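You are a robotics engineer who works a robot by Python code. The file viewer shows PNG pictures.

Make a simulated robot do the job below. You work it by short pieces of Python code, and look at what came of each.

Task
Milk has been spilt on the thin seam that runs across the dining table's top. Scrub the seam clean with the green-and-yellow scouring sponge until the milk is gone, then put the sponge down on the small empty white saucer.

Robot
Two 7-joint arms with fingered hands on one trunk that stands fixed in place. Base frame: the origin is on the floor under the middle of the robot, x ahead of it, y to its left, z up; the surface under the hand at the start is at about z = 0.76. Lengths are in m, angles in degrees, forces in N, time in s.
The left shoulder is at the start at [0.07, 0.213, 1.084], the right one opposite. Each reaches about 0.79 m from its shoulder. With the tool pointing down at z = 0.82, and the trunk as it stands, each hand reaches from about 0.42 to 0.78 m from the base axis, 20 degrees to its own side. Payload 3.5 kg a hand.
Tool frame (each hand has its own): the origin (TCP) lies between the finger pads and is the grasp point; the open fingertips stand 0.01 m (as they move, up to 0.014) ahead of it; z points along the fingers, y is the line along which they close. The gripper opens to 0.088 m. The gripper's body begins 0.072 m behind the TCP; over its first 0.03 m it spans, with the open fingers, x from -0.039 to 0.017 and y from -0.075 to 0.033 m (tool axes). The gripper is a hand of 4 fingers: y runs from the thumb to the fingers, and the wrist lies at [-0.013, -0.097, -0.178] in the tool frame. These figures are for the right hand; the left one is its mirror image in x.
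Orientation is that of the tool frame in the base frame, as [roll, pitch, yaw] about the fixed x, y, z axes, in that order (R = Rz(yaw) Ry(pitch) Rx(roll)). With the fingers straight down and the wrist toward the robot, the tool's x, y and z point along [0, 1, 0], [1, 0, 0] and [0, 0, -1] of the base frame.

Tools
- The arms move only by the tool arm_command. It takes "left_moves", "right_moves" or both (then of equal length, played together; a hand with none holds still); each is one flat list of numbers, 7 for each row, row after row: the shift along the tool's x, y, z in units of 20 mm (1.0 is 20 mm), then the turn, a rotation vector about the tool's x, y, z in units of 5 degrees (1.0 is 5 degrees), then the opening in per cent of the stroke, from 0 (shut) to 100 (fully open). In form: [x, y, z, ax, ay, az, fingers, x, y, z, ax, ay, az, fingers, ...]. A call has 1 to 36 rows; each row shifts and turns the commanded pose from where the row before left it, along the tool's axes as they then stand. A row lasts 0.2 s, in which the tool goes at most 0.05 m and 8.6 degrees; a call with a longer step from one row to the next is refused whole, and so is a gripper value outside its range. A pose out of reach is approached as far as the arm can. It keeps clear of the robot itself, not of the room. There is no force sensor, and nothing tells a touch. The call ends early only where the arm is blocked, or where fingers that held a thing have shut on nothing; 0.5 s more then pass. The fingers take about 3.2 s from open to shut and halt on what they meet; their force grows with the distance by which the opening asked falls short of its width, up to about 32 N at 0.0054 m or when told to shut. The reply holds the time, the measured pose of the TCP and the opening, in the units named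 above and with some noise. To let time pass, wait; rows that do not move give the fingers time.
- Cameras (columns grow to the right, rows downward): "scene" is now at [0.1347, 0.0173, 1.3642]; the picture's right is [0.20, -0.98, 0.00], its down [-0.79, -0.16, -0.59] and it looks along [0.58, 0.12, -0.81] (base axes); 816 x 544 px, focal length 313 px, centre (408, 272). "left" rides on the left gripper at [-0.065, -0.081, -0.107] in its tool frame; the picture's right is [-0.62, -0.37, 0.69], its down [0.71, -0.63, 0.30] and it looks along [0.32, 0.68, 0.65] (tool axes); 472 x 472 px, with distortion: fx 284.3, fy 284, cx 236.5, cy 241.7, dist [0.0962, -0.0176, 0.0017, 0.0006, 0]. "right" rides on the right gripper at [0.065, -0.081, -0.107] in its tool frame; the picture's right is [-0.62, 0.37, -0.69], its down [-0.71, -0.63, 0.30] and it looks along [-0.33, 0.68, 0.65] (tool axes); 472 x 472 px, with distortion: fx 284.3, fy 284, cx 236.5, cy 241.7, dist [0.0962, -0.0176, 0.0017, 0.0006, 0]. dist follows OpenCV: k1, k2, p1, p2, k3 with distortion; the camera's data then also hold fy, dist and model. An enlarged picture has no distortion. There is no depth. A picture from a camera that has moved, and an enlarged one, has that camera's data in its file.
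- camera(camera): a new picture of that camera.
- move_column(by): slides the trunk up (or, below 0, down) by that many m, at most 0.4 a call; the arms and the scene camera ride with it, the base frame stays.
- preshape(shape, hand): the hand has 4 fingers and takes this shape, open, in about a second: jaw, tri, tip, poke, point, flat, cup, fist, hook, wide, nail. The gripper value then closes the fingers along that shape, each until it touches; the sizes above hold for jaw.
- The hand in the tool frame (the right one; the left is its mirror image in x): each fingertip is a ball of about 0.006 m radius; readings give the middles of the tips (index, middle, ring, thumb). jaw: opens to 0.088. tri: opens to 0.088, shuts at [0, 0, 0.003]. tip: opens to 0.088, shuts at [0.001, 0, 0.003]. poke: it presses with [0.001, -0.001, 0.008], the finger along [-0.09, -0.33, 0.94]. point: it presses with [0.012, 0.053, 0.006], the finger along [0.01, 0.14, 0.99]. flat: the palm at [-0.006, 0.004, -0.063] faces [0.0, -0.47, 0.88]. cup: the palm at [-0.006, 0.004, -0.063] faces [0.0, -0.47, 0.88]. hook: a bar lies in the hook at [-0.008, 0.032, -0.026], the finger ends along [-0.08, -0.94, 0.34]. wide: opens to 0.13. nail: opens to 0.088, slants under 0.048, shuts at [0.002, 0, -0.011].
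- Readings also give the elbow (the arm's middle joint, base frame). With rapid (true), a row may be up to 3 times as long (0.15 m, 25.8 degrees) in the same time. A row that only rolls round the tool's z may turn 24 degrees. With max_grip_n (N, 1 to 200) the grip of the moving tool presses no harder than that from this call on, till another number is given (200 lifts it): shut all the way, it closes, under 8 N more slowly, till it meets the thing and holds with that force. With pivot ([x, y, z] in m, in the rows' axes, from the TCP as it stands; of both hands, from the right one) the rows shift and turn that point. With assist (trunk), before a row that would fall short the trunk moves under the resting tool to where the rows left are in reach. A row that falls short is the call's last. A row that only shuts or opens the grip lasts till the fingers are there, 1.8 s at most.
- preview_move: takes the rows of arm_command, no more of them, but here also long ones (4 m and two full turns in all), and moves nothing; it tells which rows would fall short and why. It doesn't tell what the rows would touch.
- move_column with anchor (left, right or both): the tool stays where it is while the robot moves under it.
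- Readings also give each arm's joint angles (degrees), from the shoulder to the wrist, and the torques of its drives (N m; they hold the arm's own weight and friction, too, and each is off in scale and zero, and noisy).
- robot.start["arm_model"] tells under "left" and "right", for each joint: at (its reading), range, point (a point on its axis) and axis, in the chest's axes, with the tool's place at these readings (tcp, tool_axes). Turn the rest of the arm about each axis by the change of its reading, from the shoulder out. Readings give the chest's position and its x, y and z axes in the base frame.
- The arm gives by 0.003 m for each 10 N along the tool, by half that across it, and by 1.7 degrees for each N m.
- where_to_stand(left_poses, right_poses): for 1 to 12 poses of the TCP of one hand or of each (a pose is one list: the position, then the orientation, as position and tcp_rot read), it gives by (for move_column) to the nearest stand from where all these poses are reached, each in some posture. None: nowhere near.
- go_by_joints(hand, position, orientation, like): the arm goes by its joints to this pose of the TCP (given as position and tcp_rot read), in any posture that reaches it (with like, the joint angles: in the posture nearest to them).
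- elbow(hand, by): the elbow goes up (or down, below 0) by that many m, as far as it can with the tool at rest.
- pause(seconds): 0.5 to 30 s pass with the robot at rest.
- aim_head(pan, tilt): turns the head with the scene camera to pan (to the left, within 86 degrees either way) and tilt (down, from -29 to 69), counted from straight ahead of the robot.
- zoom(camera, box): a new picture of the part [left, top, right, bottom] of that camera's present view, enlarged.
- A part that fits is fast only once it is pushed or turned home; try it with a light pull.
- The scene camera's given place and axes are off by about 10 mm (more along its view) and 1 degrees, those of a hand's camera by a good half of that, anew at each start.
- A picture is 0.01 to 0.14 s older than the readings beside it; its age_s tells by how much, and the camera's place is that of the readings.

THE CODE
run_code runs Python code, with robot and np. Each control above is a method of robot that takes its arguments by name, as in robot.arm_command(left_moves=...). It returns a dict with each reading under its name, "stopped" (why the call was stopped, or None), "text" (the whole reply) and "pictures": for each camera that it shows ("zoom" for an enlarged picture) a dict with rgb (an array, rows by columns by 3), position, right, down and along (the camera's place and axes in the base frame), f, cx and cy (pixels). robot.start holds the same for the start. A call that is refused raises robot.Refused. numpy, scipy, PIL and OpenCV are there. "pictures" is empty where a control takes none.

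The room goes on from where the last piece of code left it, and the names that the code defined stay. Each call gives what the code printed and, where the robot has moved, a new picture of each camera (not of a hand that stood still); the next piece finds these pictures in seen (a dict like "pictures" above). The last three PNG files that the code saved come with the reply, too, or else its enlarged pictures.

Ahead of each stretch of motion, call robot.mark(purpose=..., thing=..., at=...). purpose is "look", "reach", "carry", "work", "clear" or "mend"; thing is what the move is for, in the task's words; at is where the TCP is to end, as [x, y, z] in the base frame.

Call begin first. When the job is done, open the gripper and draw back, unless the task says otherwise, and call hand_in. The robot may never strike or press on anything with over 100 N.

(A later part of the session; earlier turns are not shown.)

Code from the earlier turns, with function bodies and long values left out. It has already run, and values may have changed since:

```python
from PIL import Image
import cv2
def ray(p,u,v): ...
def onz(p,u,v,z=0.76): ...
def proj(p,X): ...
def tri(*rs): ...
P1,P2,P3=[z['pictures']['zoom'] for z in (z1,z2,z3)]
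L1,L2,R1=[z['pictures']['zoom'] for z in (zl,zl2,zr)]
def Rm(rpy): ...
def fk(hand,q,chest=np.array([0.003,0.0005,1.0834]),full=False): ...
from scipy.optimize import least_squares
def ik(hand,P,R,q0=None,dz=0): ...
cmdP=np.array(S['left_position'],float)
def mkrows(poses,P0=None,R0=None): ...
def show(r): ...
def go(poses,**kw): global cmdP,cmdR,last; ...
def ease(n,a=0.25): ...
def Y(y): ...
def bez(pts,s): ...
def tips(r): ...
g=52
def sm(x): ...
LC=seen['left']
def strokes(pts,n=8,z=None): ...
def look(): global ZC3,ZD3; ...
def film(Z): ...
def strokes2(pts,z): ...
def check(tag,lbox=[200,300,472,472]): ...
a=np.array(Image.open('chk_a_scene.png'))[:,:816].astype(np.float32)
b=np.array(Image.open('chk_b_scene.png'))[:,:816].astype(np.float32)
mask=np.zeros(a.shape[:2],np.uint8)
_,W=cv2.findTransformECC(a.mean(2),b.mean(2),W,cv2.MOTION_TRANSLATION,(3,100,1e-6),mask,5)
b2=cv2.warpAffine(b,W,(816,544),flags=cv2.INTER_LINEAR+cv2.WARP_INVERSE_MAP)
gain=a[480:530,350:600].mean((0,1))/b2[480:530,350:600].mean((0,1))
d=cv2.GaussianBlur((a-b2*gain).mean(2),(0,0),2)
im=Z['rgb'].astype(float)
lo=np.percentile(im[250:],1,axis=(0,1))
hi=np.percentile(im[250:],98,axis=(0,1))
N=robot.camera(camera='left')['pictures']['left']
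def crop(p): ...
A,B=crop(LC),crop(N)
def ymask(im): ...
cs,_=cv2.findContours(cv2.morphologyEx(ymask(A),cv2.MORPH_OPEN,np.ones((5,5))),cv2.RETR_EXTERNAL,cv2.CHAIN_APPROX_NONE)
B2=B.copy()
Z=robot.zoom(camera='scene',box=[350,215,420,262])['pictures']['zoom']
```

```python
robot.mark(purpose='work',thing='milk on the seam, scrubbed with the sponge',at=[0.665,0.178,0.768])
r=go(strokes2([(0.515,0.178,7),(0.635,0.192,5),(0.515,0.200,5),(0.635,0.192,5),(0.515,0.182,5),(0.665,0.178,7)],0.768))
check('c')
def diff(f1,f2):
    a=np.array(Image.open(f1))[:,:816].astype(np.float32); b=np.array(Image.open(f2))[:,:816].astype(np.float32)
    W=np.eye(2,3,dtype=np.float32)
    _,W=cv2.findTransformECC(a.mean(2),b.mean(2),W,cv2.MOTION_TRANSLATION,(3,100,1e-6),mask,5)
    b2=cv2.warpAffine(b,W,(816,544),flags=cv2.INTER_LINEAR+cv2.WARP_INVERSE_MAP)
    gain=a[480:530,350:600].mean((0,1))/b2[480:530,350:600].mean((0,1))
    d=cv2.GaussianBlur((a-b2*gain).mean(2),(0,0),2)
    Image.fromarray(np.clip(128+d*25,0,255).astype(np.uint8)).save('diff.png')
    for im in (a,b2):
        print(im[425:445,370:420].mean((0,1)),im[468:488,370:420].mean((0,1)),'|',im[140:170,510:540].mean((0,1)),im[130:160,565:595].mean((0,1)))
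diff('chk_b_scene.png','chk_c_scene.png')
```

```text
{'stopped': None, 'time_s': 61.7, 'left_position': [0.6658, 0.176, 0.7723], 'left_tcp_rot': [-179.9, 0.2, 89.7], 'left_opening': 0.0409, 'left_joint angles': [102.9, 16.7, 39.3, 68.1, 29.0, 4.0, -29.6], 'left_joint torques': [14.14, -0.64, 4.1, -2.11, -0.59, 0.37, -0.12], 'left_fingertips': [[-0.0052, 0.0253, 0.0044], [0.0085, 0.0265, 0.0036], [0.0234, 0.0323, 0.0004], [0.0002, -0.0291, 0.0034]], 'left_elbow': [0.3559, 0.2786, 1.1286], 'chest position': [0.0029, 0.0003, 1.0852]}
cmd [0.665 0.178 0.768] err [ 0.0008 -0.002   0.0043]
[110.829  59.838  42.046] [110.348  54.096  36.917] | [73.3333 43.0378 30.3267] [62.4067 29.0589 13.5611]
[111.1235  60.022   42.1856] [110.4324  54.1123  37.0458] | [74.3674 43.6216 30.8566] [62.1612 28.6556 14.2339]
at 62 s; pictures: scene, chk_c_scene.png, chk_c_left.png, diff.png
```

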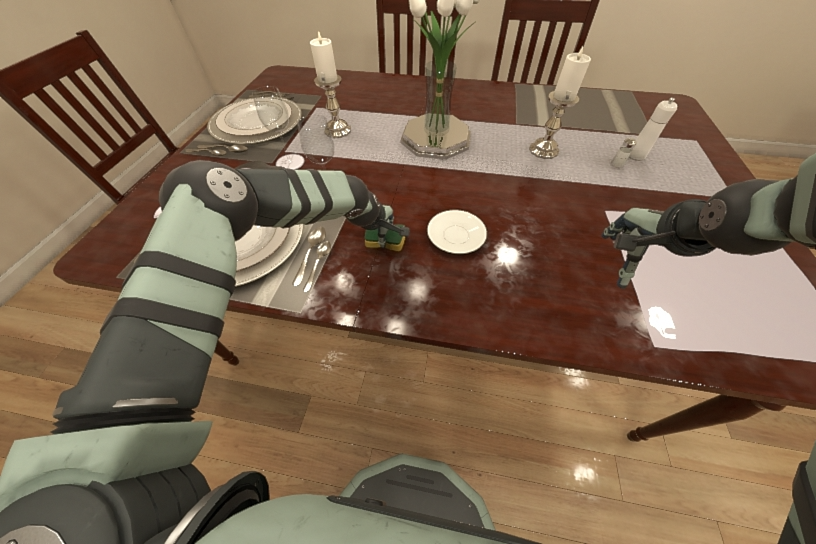

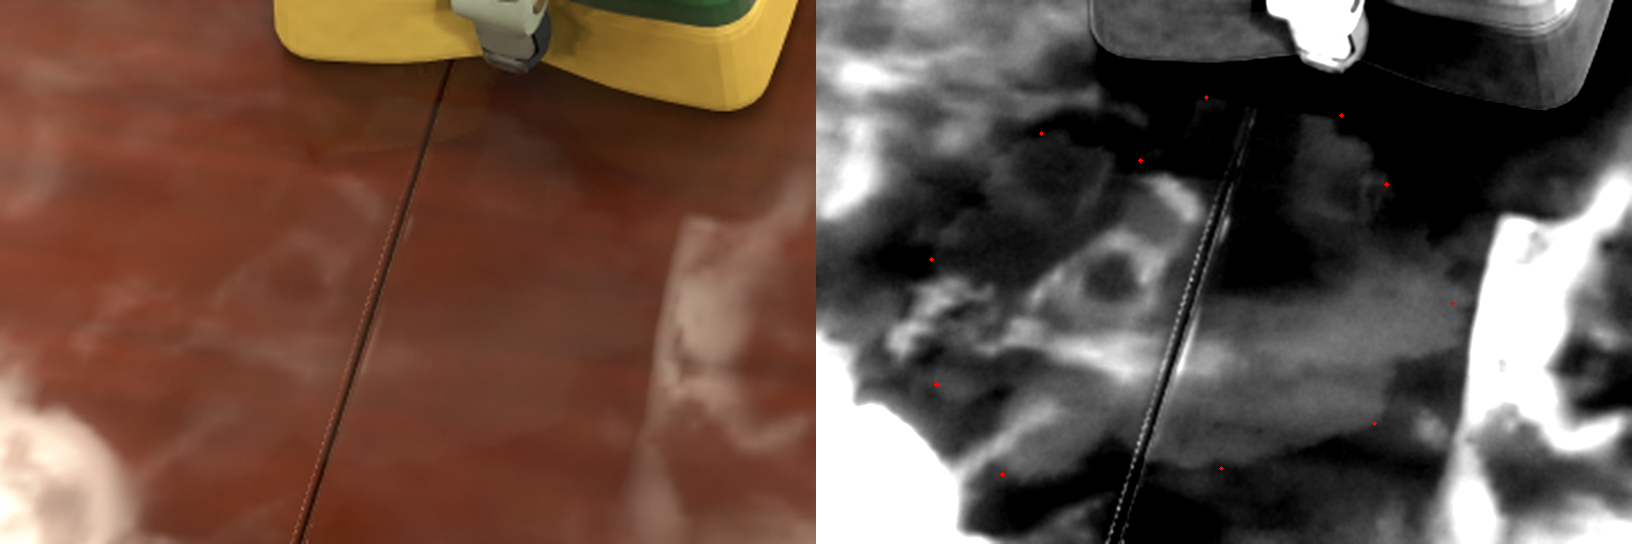

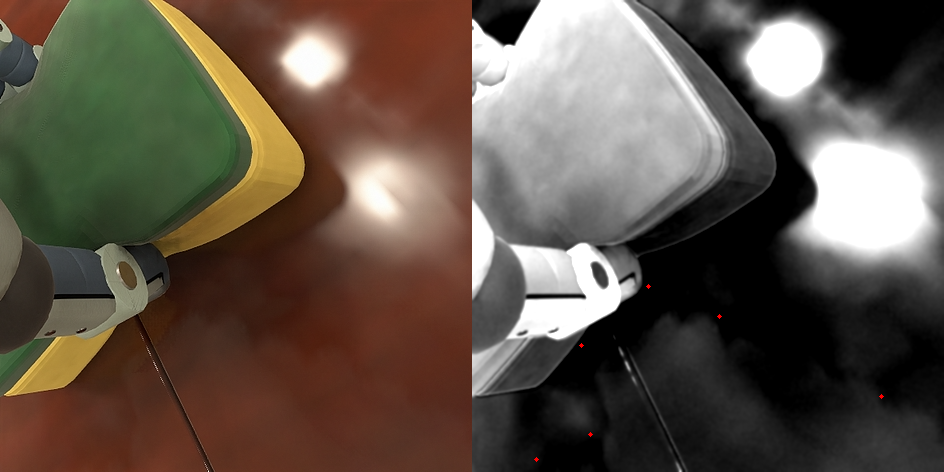

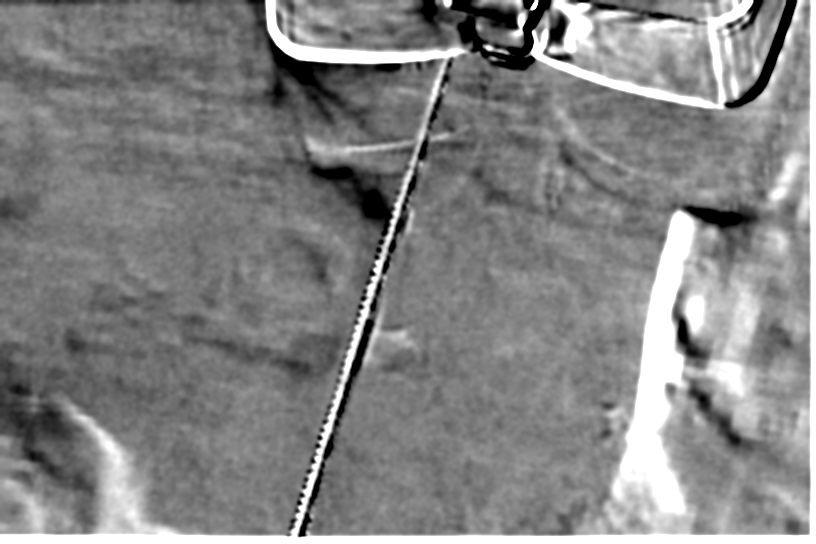

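```python
N=robot.camera(camera='left')['pictures']['left']
def rimpts(p,seed,th):
    im=p['rgb'];m=(im[...,2]>th).astype(np.uint8)
    m=cv2.morphologyEx(m,cv2.MORPH_CLOSE,np.ones((7,7)))
    n,l=cv2.connectedComponents(m);m=(l==l[seed[1],seed[0]]).astype(np.uint8)
    c=max(cv2.findContours(m,cv2.RETR_EXTERNAL,cv2.CHAIN_APPROX_NONE)[0],key=len)[:,0]
    H,Wd=m.shape
    c=c[(c[:,0]>3)&(c[:,1]>3)&(c[:,0]<Wd-4)&(c[:,1]<H-4)]
    return c[::max(1,len(c)//40)]
views={'P3':(P3,rimpts(P3,(384,200),110)),'R1':(R1,rimpts(R1,(280,230),150)),'N':(N,rimpts(N,(370,50),100)),'LC':(LC,rimpts(LC,(255,12),100))}
c=rimpts(L2,(300,370),120);c=c[~((c[:,0]<245)&(c[:,1]>250))];views['L2']=(L2,c)
RS={k:[ray(p,*q) for q in c] for k,(p,c) in views.items()}
def res(x,keys):
    return np.array([np.linalg.norm((o+d*(x[2]-o[2])/d[2])[:2]-x[:2])-x[3] for k in keys for o,d in RS[k]])
for keys in (list(RS),['N','LC','L2'],['N','P3'],['N','R1']):
    s=least_squares(res,[0.7,0,0.775,0.075],args=(keys,),loss='soft_l1',f_scale=0.002);print(keys,s.x,np.abs(s.fun).mean())
print('sponge corners rel TCP',[onz(N,*q,0.79)-last['left_position'] for q in ((258,192),(340,299),(185,447))])
```

```text
['P3', 'R1', 'N', 'LC', 'L2'] [0.7077 0.0024 0.779  0.0738] 0.0020531327114484154
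['N', 'LC', 'L2'] [0.7005 0.0017 0.7815 0.0743] 0.0003432010436742464
['N', 'P3'] [0.7088 0.0035 0.7816 0.0745] 0.0024726445158244556
['N', 'R1'] [0.7014 0.0022 0.7847 0.0752] 0.0014426187479577679
sponge corners rel TCP [array([ 0.0217, -0.0438,  0.0177]), array([-0.0436, -0.0416,  0.0177]), array([-0.0453,  0.0468,  0.0177])]
at 62 s; pictures: none, as the robot has not moved
```

```python
E=np.array([0.705,-0.001,0.790])
p0=cmdP.copy()
path=[(bez([p0,p0+[0,0,0.085],[0.675,0.09,0.85],E+[0,0,0.065],E+[0,0,0.03],E],s),Y(90-20*np.clip((s-0.08)/0.77,0,1)),g) for s in ease(15,0.3)]
rows,_,_=mkrows(path);print(np.abs(np.array(rows).reshape(-1,7)).max(0));print(np.array([p[0] for p in path]))
t=robot.preview_move(left_moves=rows)['text'];print(t)
if t.startswith('every row'):
    robot.mark(purpose='carry',thing='sponge to the small empty white saucer',at=E.tolist())
    r=go(path)
    robot.zoom(camera='scene',box=[405,190,510,260])
    robot.zoom(camera='scene',box=[320,220,440,300])
```

```text
[ 1.4111  0.5448  0.8783  0.      0.      0.4947 52.    ]
[[ 0.665   0.1779  0.7724]
 [ 0.6652  0.1765  0.7845]
 [ 0.666   0.1708  0.8013]
 [ 0.6681  0.1569  0.8188]
 [ 0.6724  0.1329  0.8331]
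 [ 0.6782  0.1041  0.8409]
 [ 0.6848  0.0748  0.8434]
 [ 0.6913  0.0482  0.8414]
 [ 0.697   0.0265  0.8356]
 [ 0.7013  0.0112  0.8265]
 [ 0.7039  0.0027  0.815 ]
 [ 0.7048 -0.0003  0.8044]
 [ 0.705  -0.0009  0.7964]
 [ 0.705  -0.001   0.7916]
 [ 0.705  -0.001   0.79  ]]
every row is in reach
left fingertips at the last pose, as now bent (base frame): [[0.726, -0.014, 0.787], [0.732, -0.001, 0.787], [0.743, 0.011, 0.791], [0.677, 0.009, 0.788]]
{'stopped': None, 'time_s': 65.1, 'left_position': [0.7057, -0.0026, 0.7902], 'left_tcp_rot': [-180.0, 0.1, 70.1], 'left_opening': 0.0405, 'left_joint angles': [90.0, -13.3, 34.4, 23.4, 25.3, -23.6, -37.8], 'left_joint torques': [16.78, 0.3, 2.15, -3.25, -0.56, 0.41, -0.11], 'left_fingertips': [[-0.0052, 0.026, 0.0044], [0.0083, 0.0274, 0.0036], [0.0234, 0.0323, 0.0004], [0.0001, -0.0279, 0.0036]], 'left_elbow': [0.3542, 0.127, 1.0628], 'chest position': [0.0038, -0.0008, 1.0853]}
cmd [ 0.705 -0.001  0.79 ] err [ 0.0007 -0.0016  0.0002]
at 65 s; pictures: scene, left, 073_zoom.png, 074_zoom.png
```

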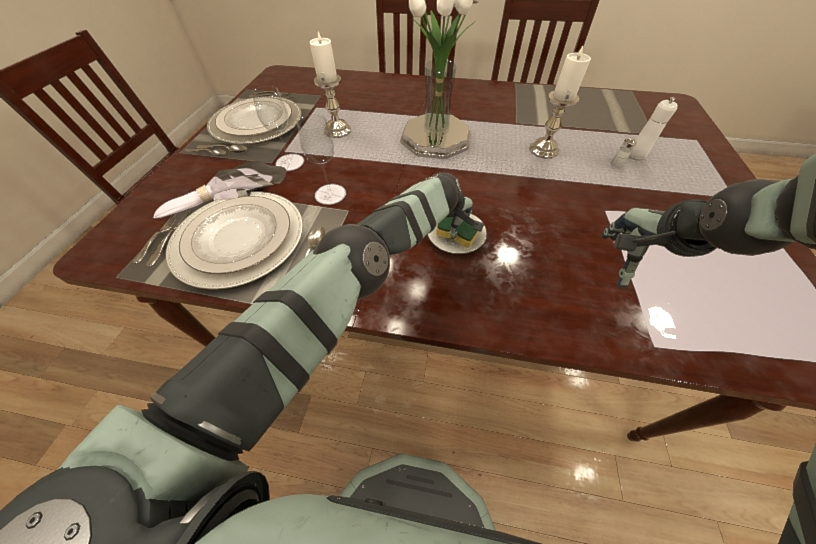

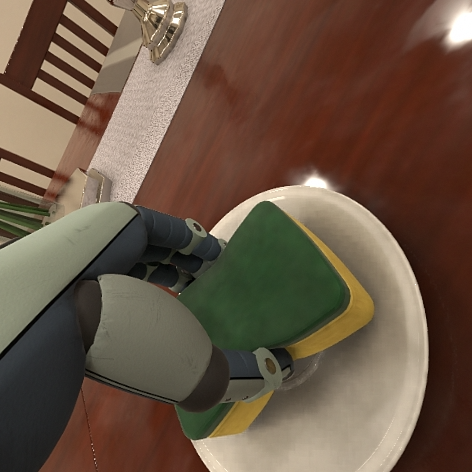

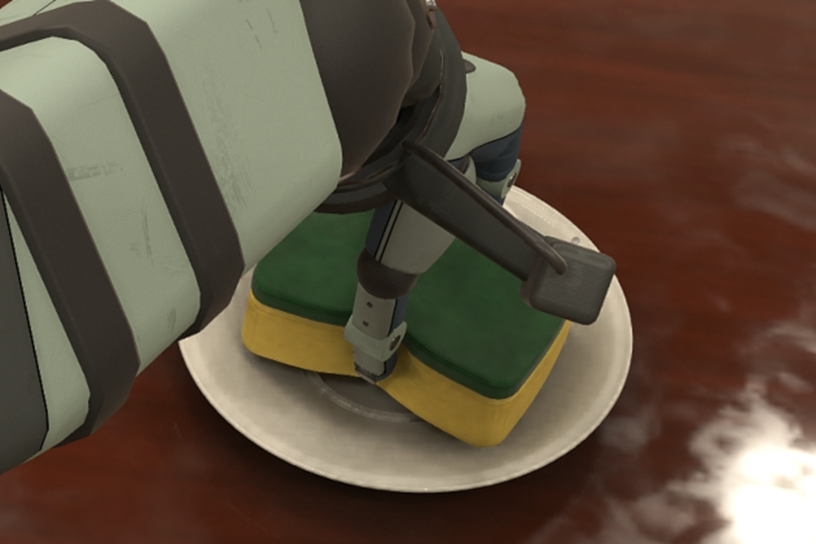

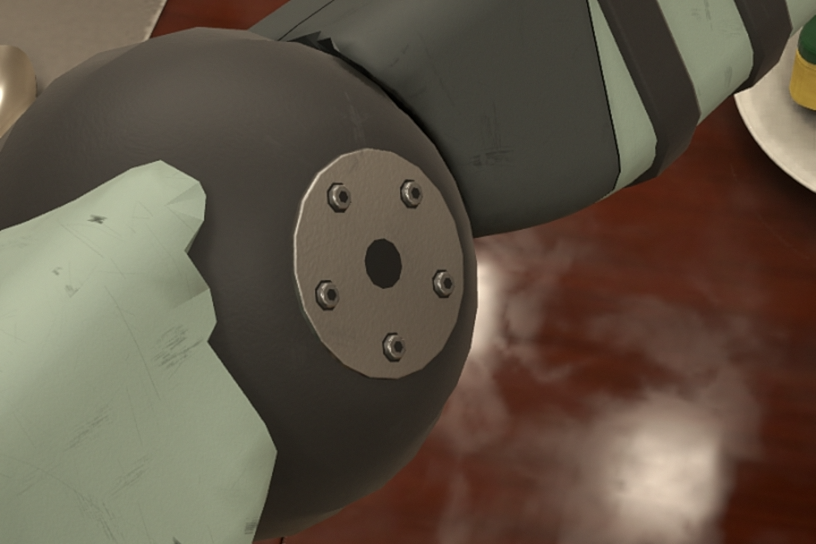

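```python
E2=np.array([0.7035,0.0005,0.786])
robot.mark(purpose='carry',thing='sponge to the small empty white saucer',at=E2.tolist())
r=go([((E+E2)/2,Y(70),g),(E2,Y(70),g)])
robot.mark(purpose='clear',thing='sponge on the saucer',at=E2.tolist())
r=go([(E2,Y(70),92)])
robot.zoom(camera='scene',box=[405,190,510,260])
```

```text
{'stopped': None, 'time_s': 66.0, 'left_position': [0.7044, -0.0008, 0.7876], 'left_tcp_rot': [179.9, 0.1, 70.1], 'left_opening': 0.0405, 'left_joint angles': [90.2, -12.5, 35.2, 25.3, 25.3, -22.0, -38.1], 'left_joint torques': [16.32, -0.53, 2.24, -3.31, -0.59, 0.27, -0.12], 'left_fingertips': [[-0.0052, 0.026, 0.0044], [0.0083, 0.0274, 0.0036], [0.0234, 0.0323, 0.0004], [0.0001, -0.0279, 0.0036]], 'left_elbow': [0.3537, 0.1329, 1.0644], 'chest position': [0.0038, -0.0008, 1.0853]}
cmd [0.7035 0.0005 0.786 ] err [ 0.0009 -0.0013  0.0016]
{'stopped': None, 'time_s': 67.3, 'left_position': [0.7042, -0.001, 0.7874], 'left_tcp_rot': [179.9, 0.0, 70.1], 'left_opening': 0.0804, 'left_joint angles': [90.2, -12.5, 35.2, 25.4, 25.3, -22.0, -38.1], 'left_joint torques': [16.64, 0.03, 2.15, -3.45, -0.59, 0.29, -0.11], 'left_fingertips': [[-0.0048, 0.0462, 0.0031], [0.0088, 0.0464, 0.0033], [0.0229, 0.0457, 0.0003], [0.0002, -0.0466, 0.0017]], 'left_elbow': [0.3537, 0.1329, 1.0644], 'chest position': [0.0038, -0.0008, 1.0853]}
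cmd [0.7035 0.0005 0.786 ] err [ 0.0007 -0.0015  0.0014]
at 67 s; pictures: scene, left, 078_zoom.png
```

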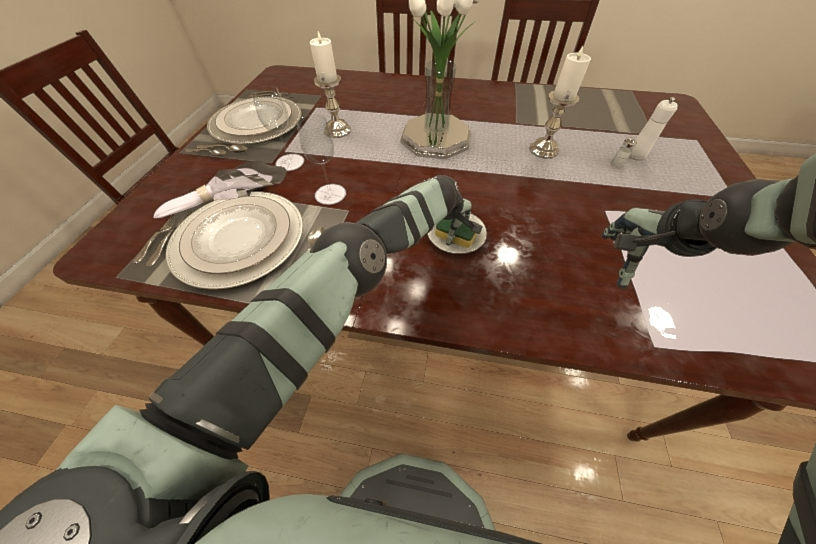

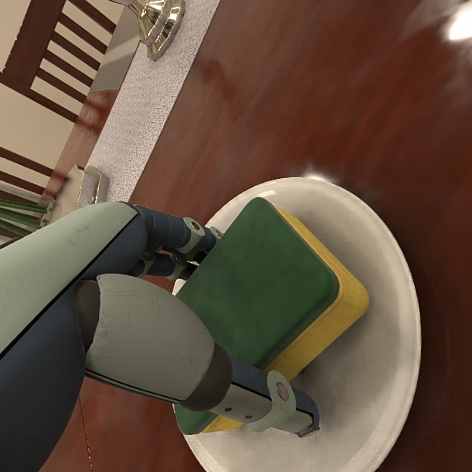

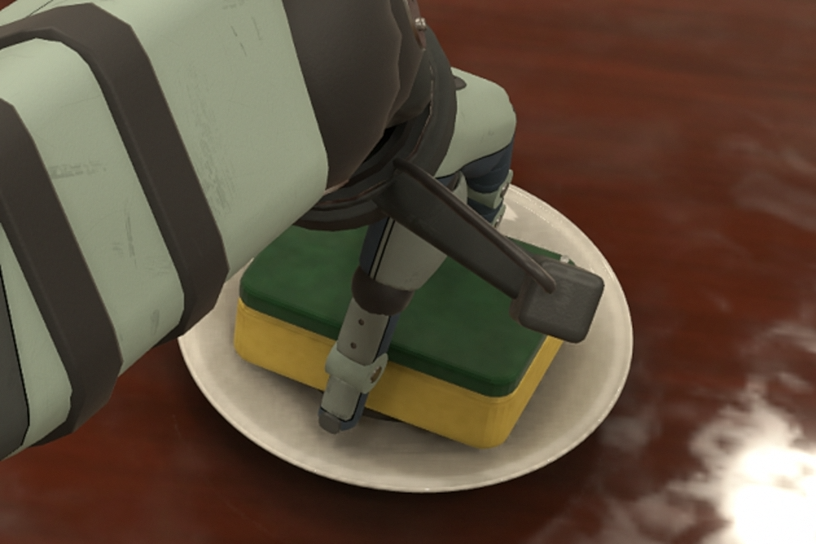

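```python
H=np.array([0.53,0.21,0.98])
p0=cmdP.copy()
path=[(bez([p0,p0+[0,0,0.07],p0+[-0.005,0.005,0.14],[0.60,0.12,0.96],H],s),Y(70+20*np.clip((s-0.2)/0.8,0,1)),100) for s in ease(15,0.3)]
rows,_,_=mkrows(path);print(np.linalg.norm(np.array(rows).reshape(-1,7)[:,:3],axis=1).max());print(np.array([p[0] for p in path])[:5])
t=robot.preview_move(left_moves=rows)['text'];print(t)
if t.startswith('every row'):
    robot.mark(purpose='clear',thing='sponge on the saucer',at=H.tolist())
    r=go(path)
    robot.zoom(camera='scene',box=[310,190,505,320])
    robot.zoom(camera='scene',box=[335,235,416,289])
    N=robot.camera(camera='left')['pictures']['left']
    u,v=proj(N,[0.58,0.192,0.76]);print(u,v)
    robot.zoom(camera='left',box=[int(min(u-80,312)),int(min(v-80,312)),int(min(u+80,472)),int(min(v+80,472))])
```

```text
2.2196190710042867
[[0.7035 0.0005 0.789 ]
 [0.7034 0.0006 0.7978]
 [0.7029 0.0011 0.8125]
 [0.7011 0.0032 0.8328]
 [0.6961 0.0089 0.857 ]]
every row is in reach
left fingertips at the last pose, as now bent (base frame): [[0.575, 0.205, 0.978], [0.575, 0.219, 0.978], [0.575, 0.233, 0.981], [0.482, 0.21, 0.979]]
{'stopped': None, 'time_s': 70.5, 'left_position': [0.5295, 0.2096, 0.9823], 'left_tcp_rot': [-179.9, 0.1, 90.0], 'left_opening': 0.0826, 'left_joint angles': [142.7, 38.2, 46.4, 111.5, 54.3, 0.1, -21.4], 'left_joint torques': [10.35, -3.84, 5.65, -2.42, -0.32, 0.32, -0.09], 'left_fingertips': [[-0.0045, 0.0482, 0.0023], [0.0091, 0.0502, 0.0028], [0.0237, 0.0512, -0.0002], [0.0004, -0.0496, 0.0012]], 'left_elbow': [0.235, 0.3784, 1.2655], 'chest position': [0.004, 0.0017, 1.0829]}
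cmd [0.53 0.21 0.98] err [-0.0005 -0.0004  0.0023]
371.2658593279236 286.60911695598037
at 71 s; pictures: scene, left, 082_zoom.png, 083_zoom.png, 085_zoom.png
```

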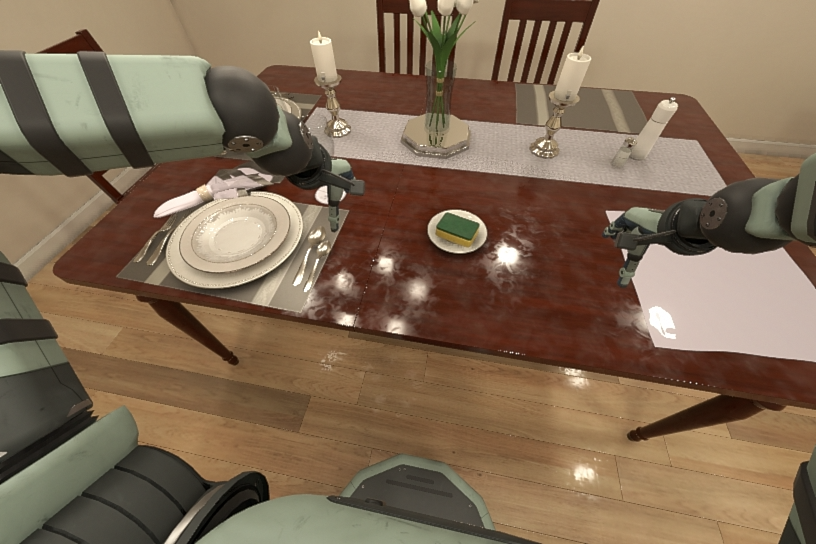

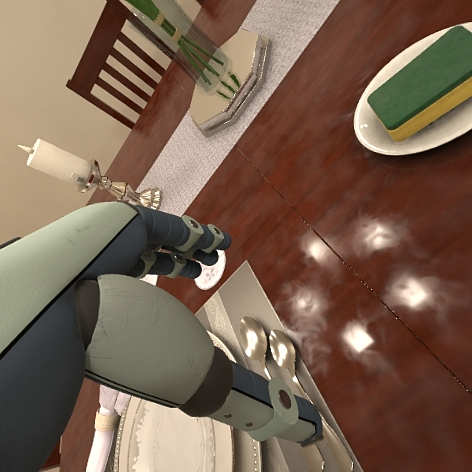

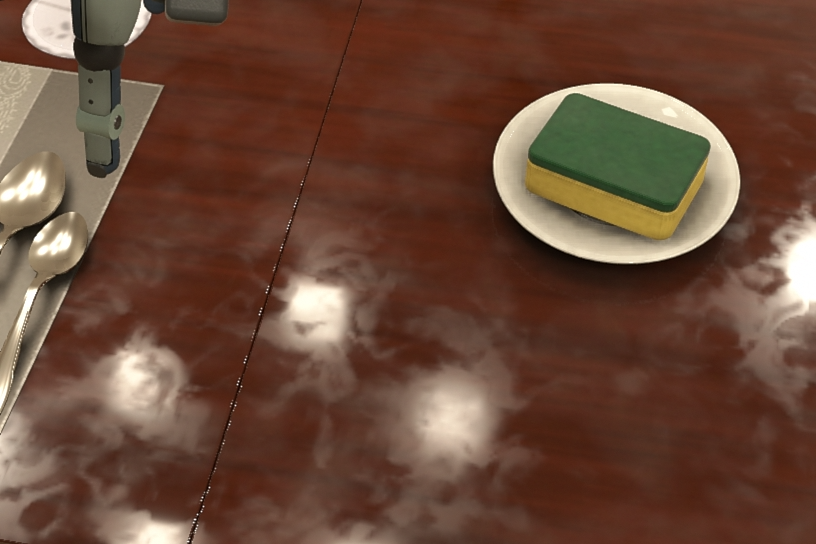

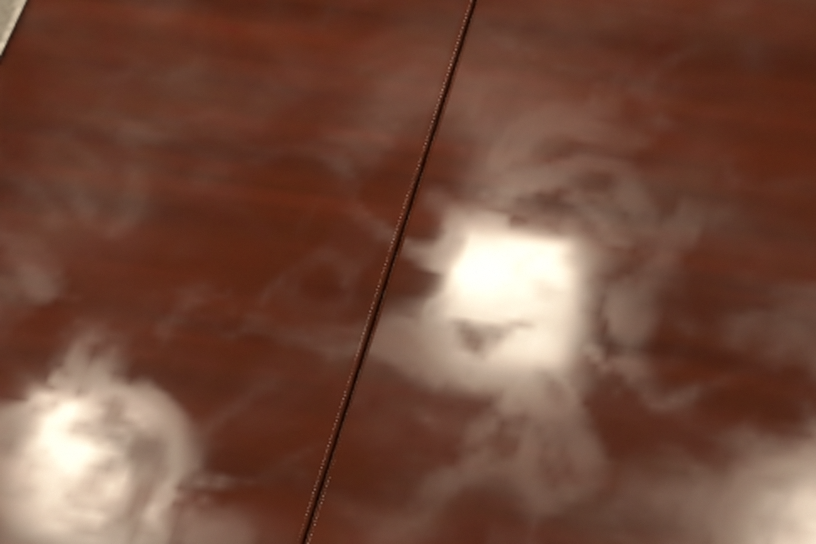

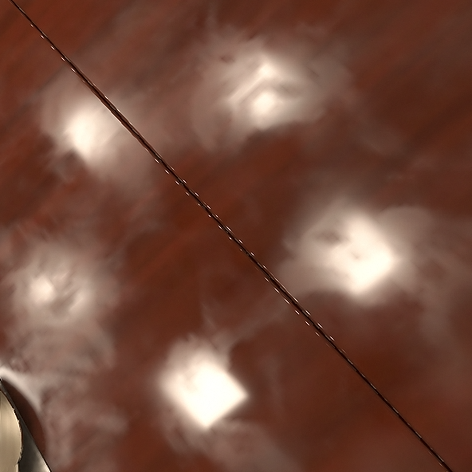

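Request:
hand_in()

```text
Handed in.
```

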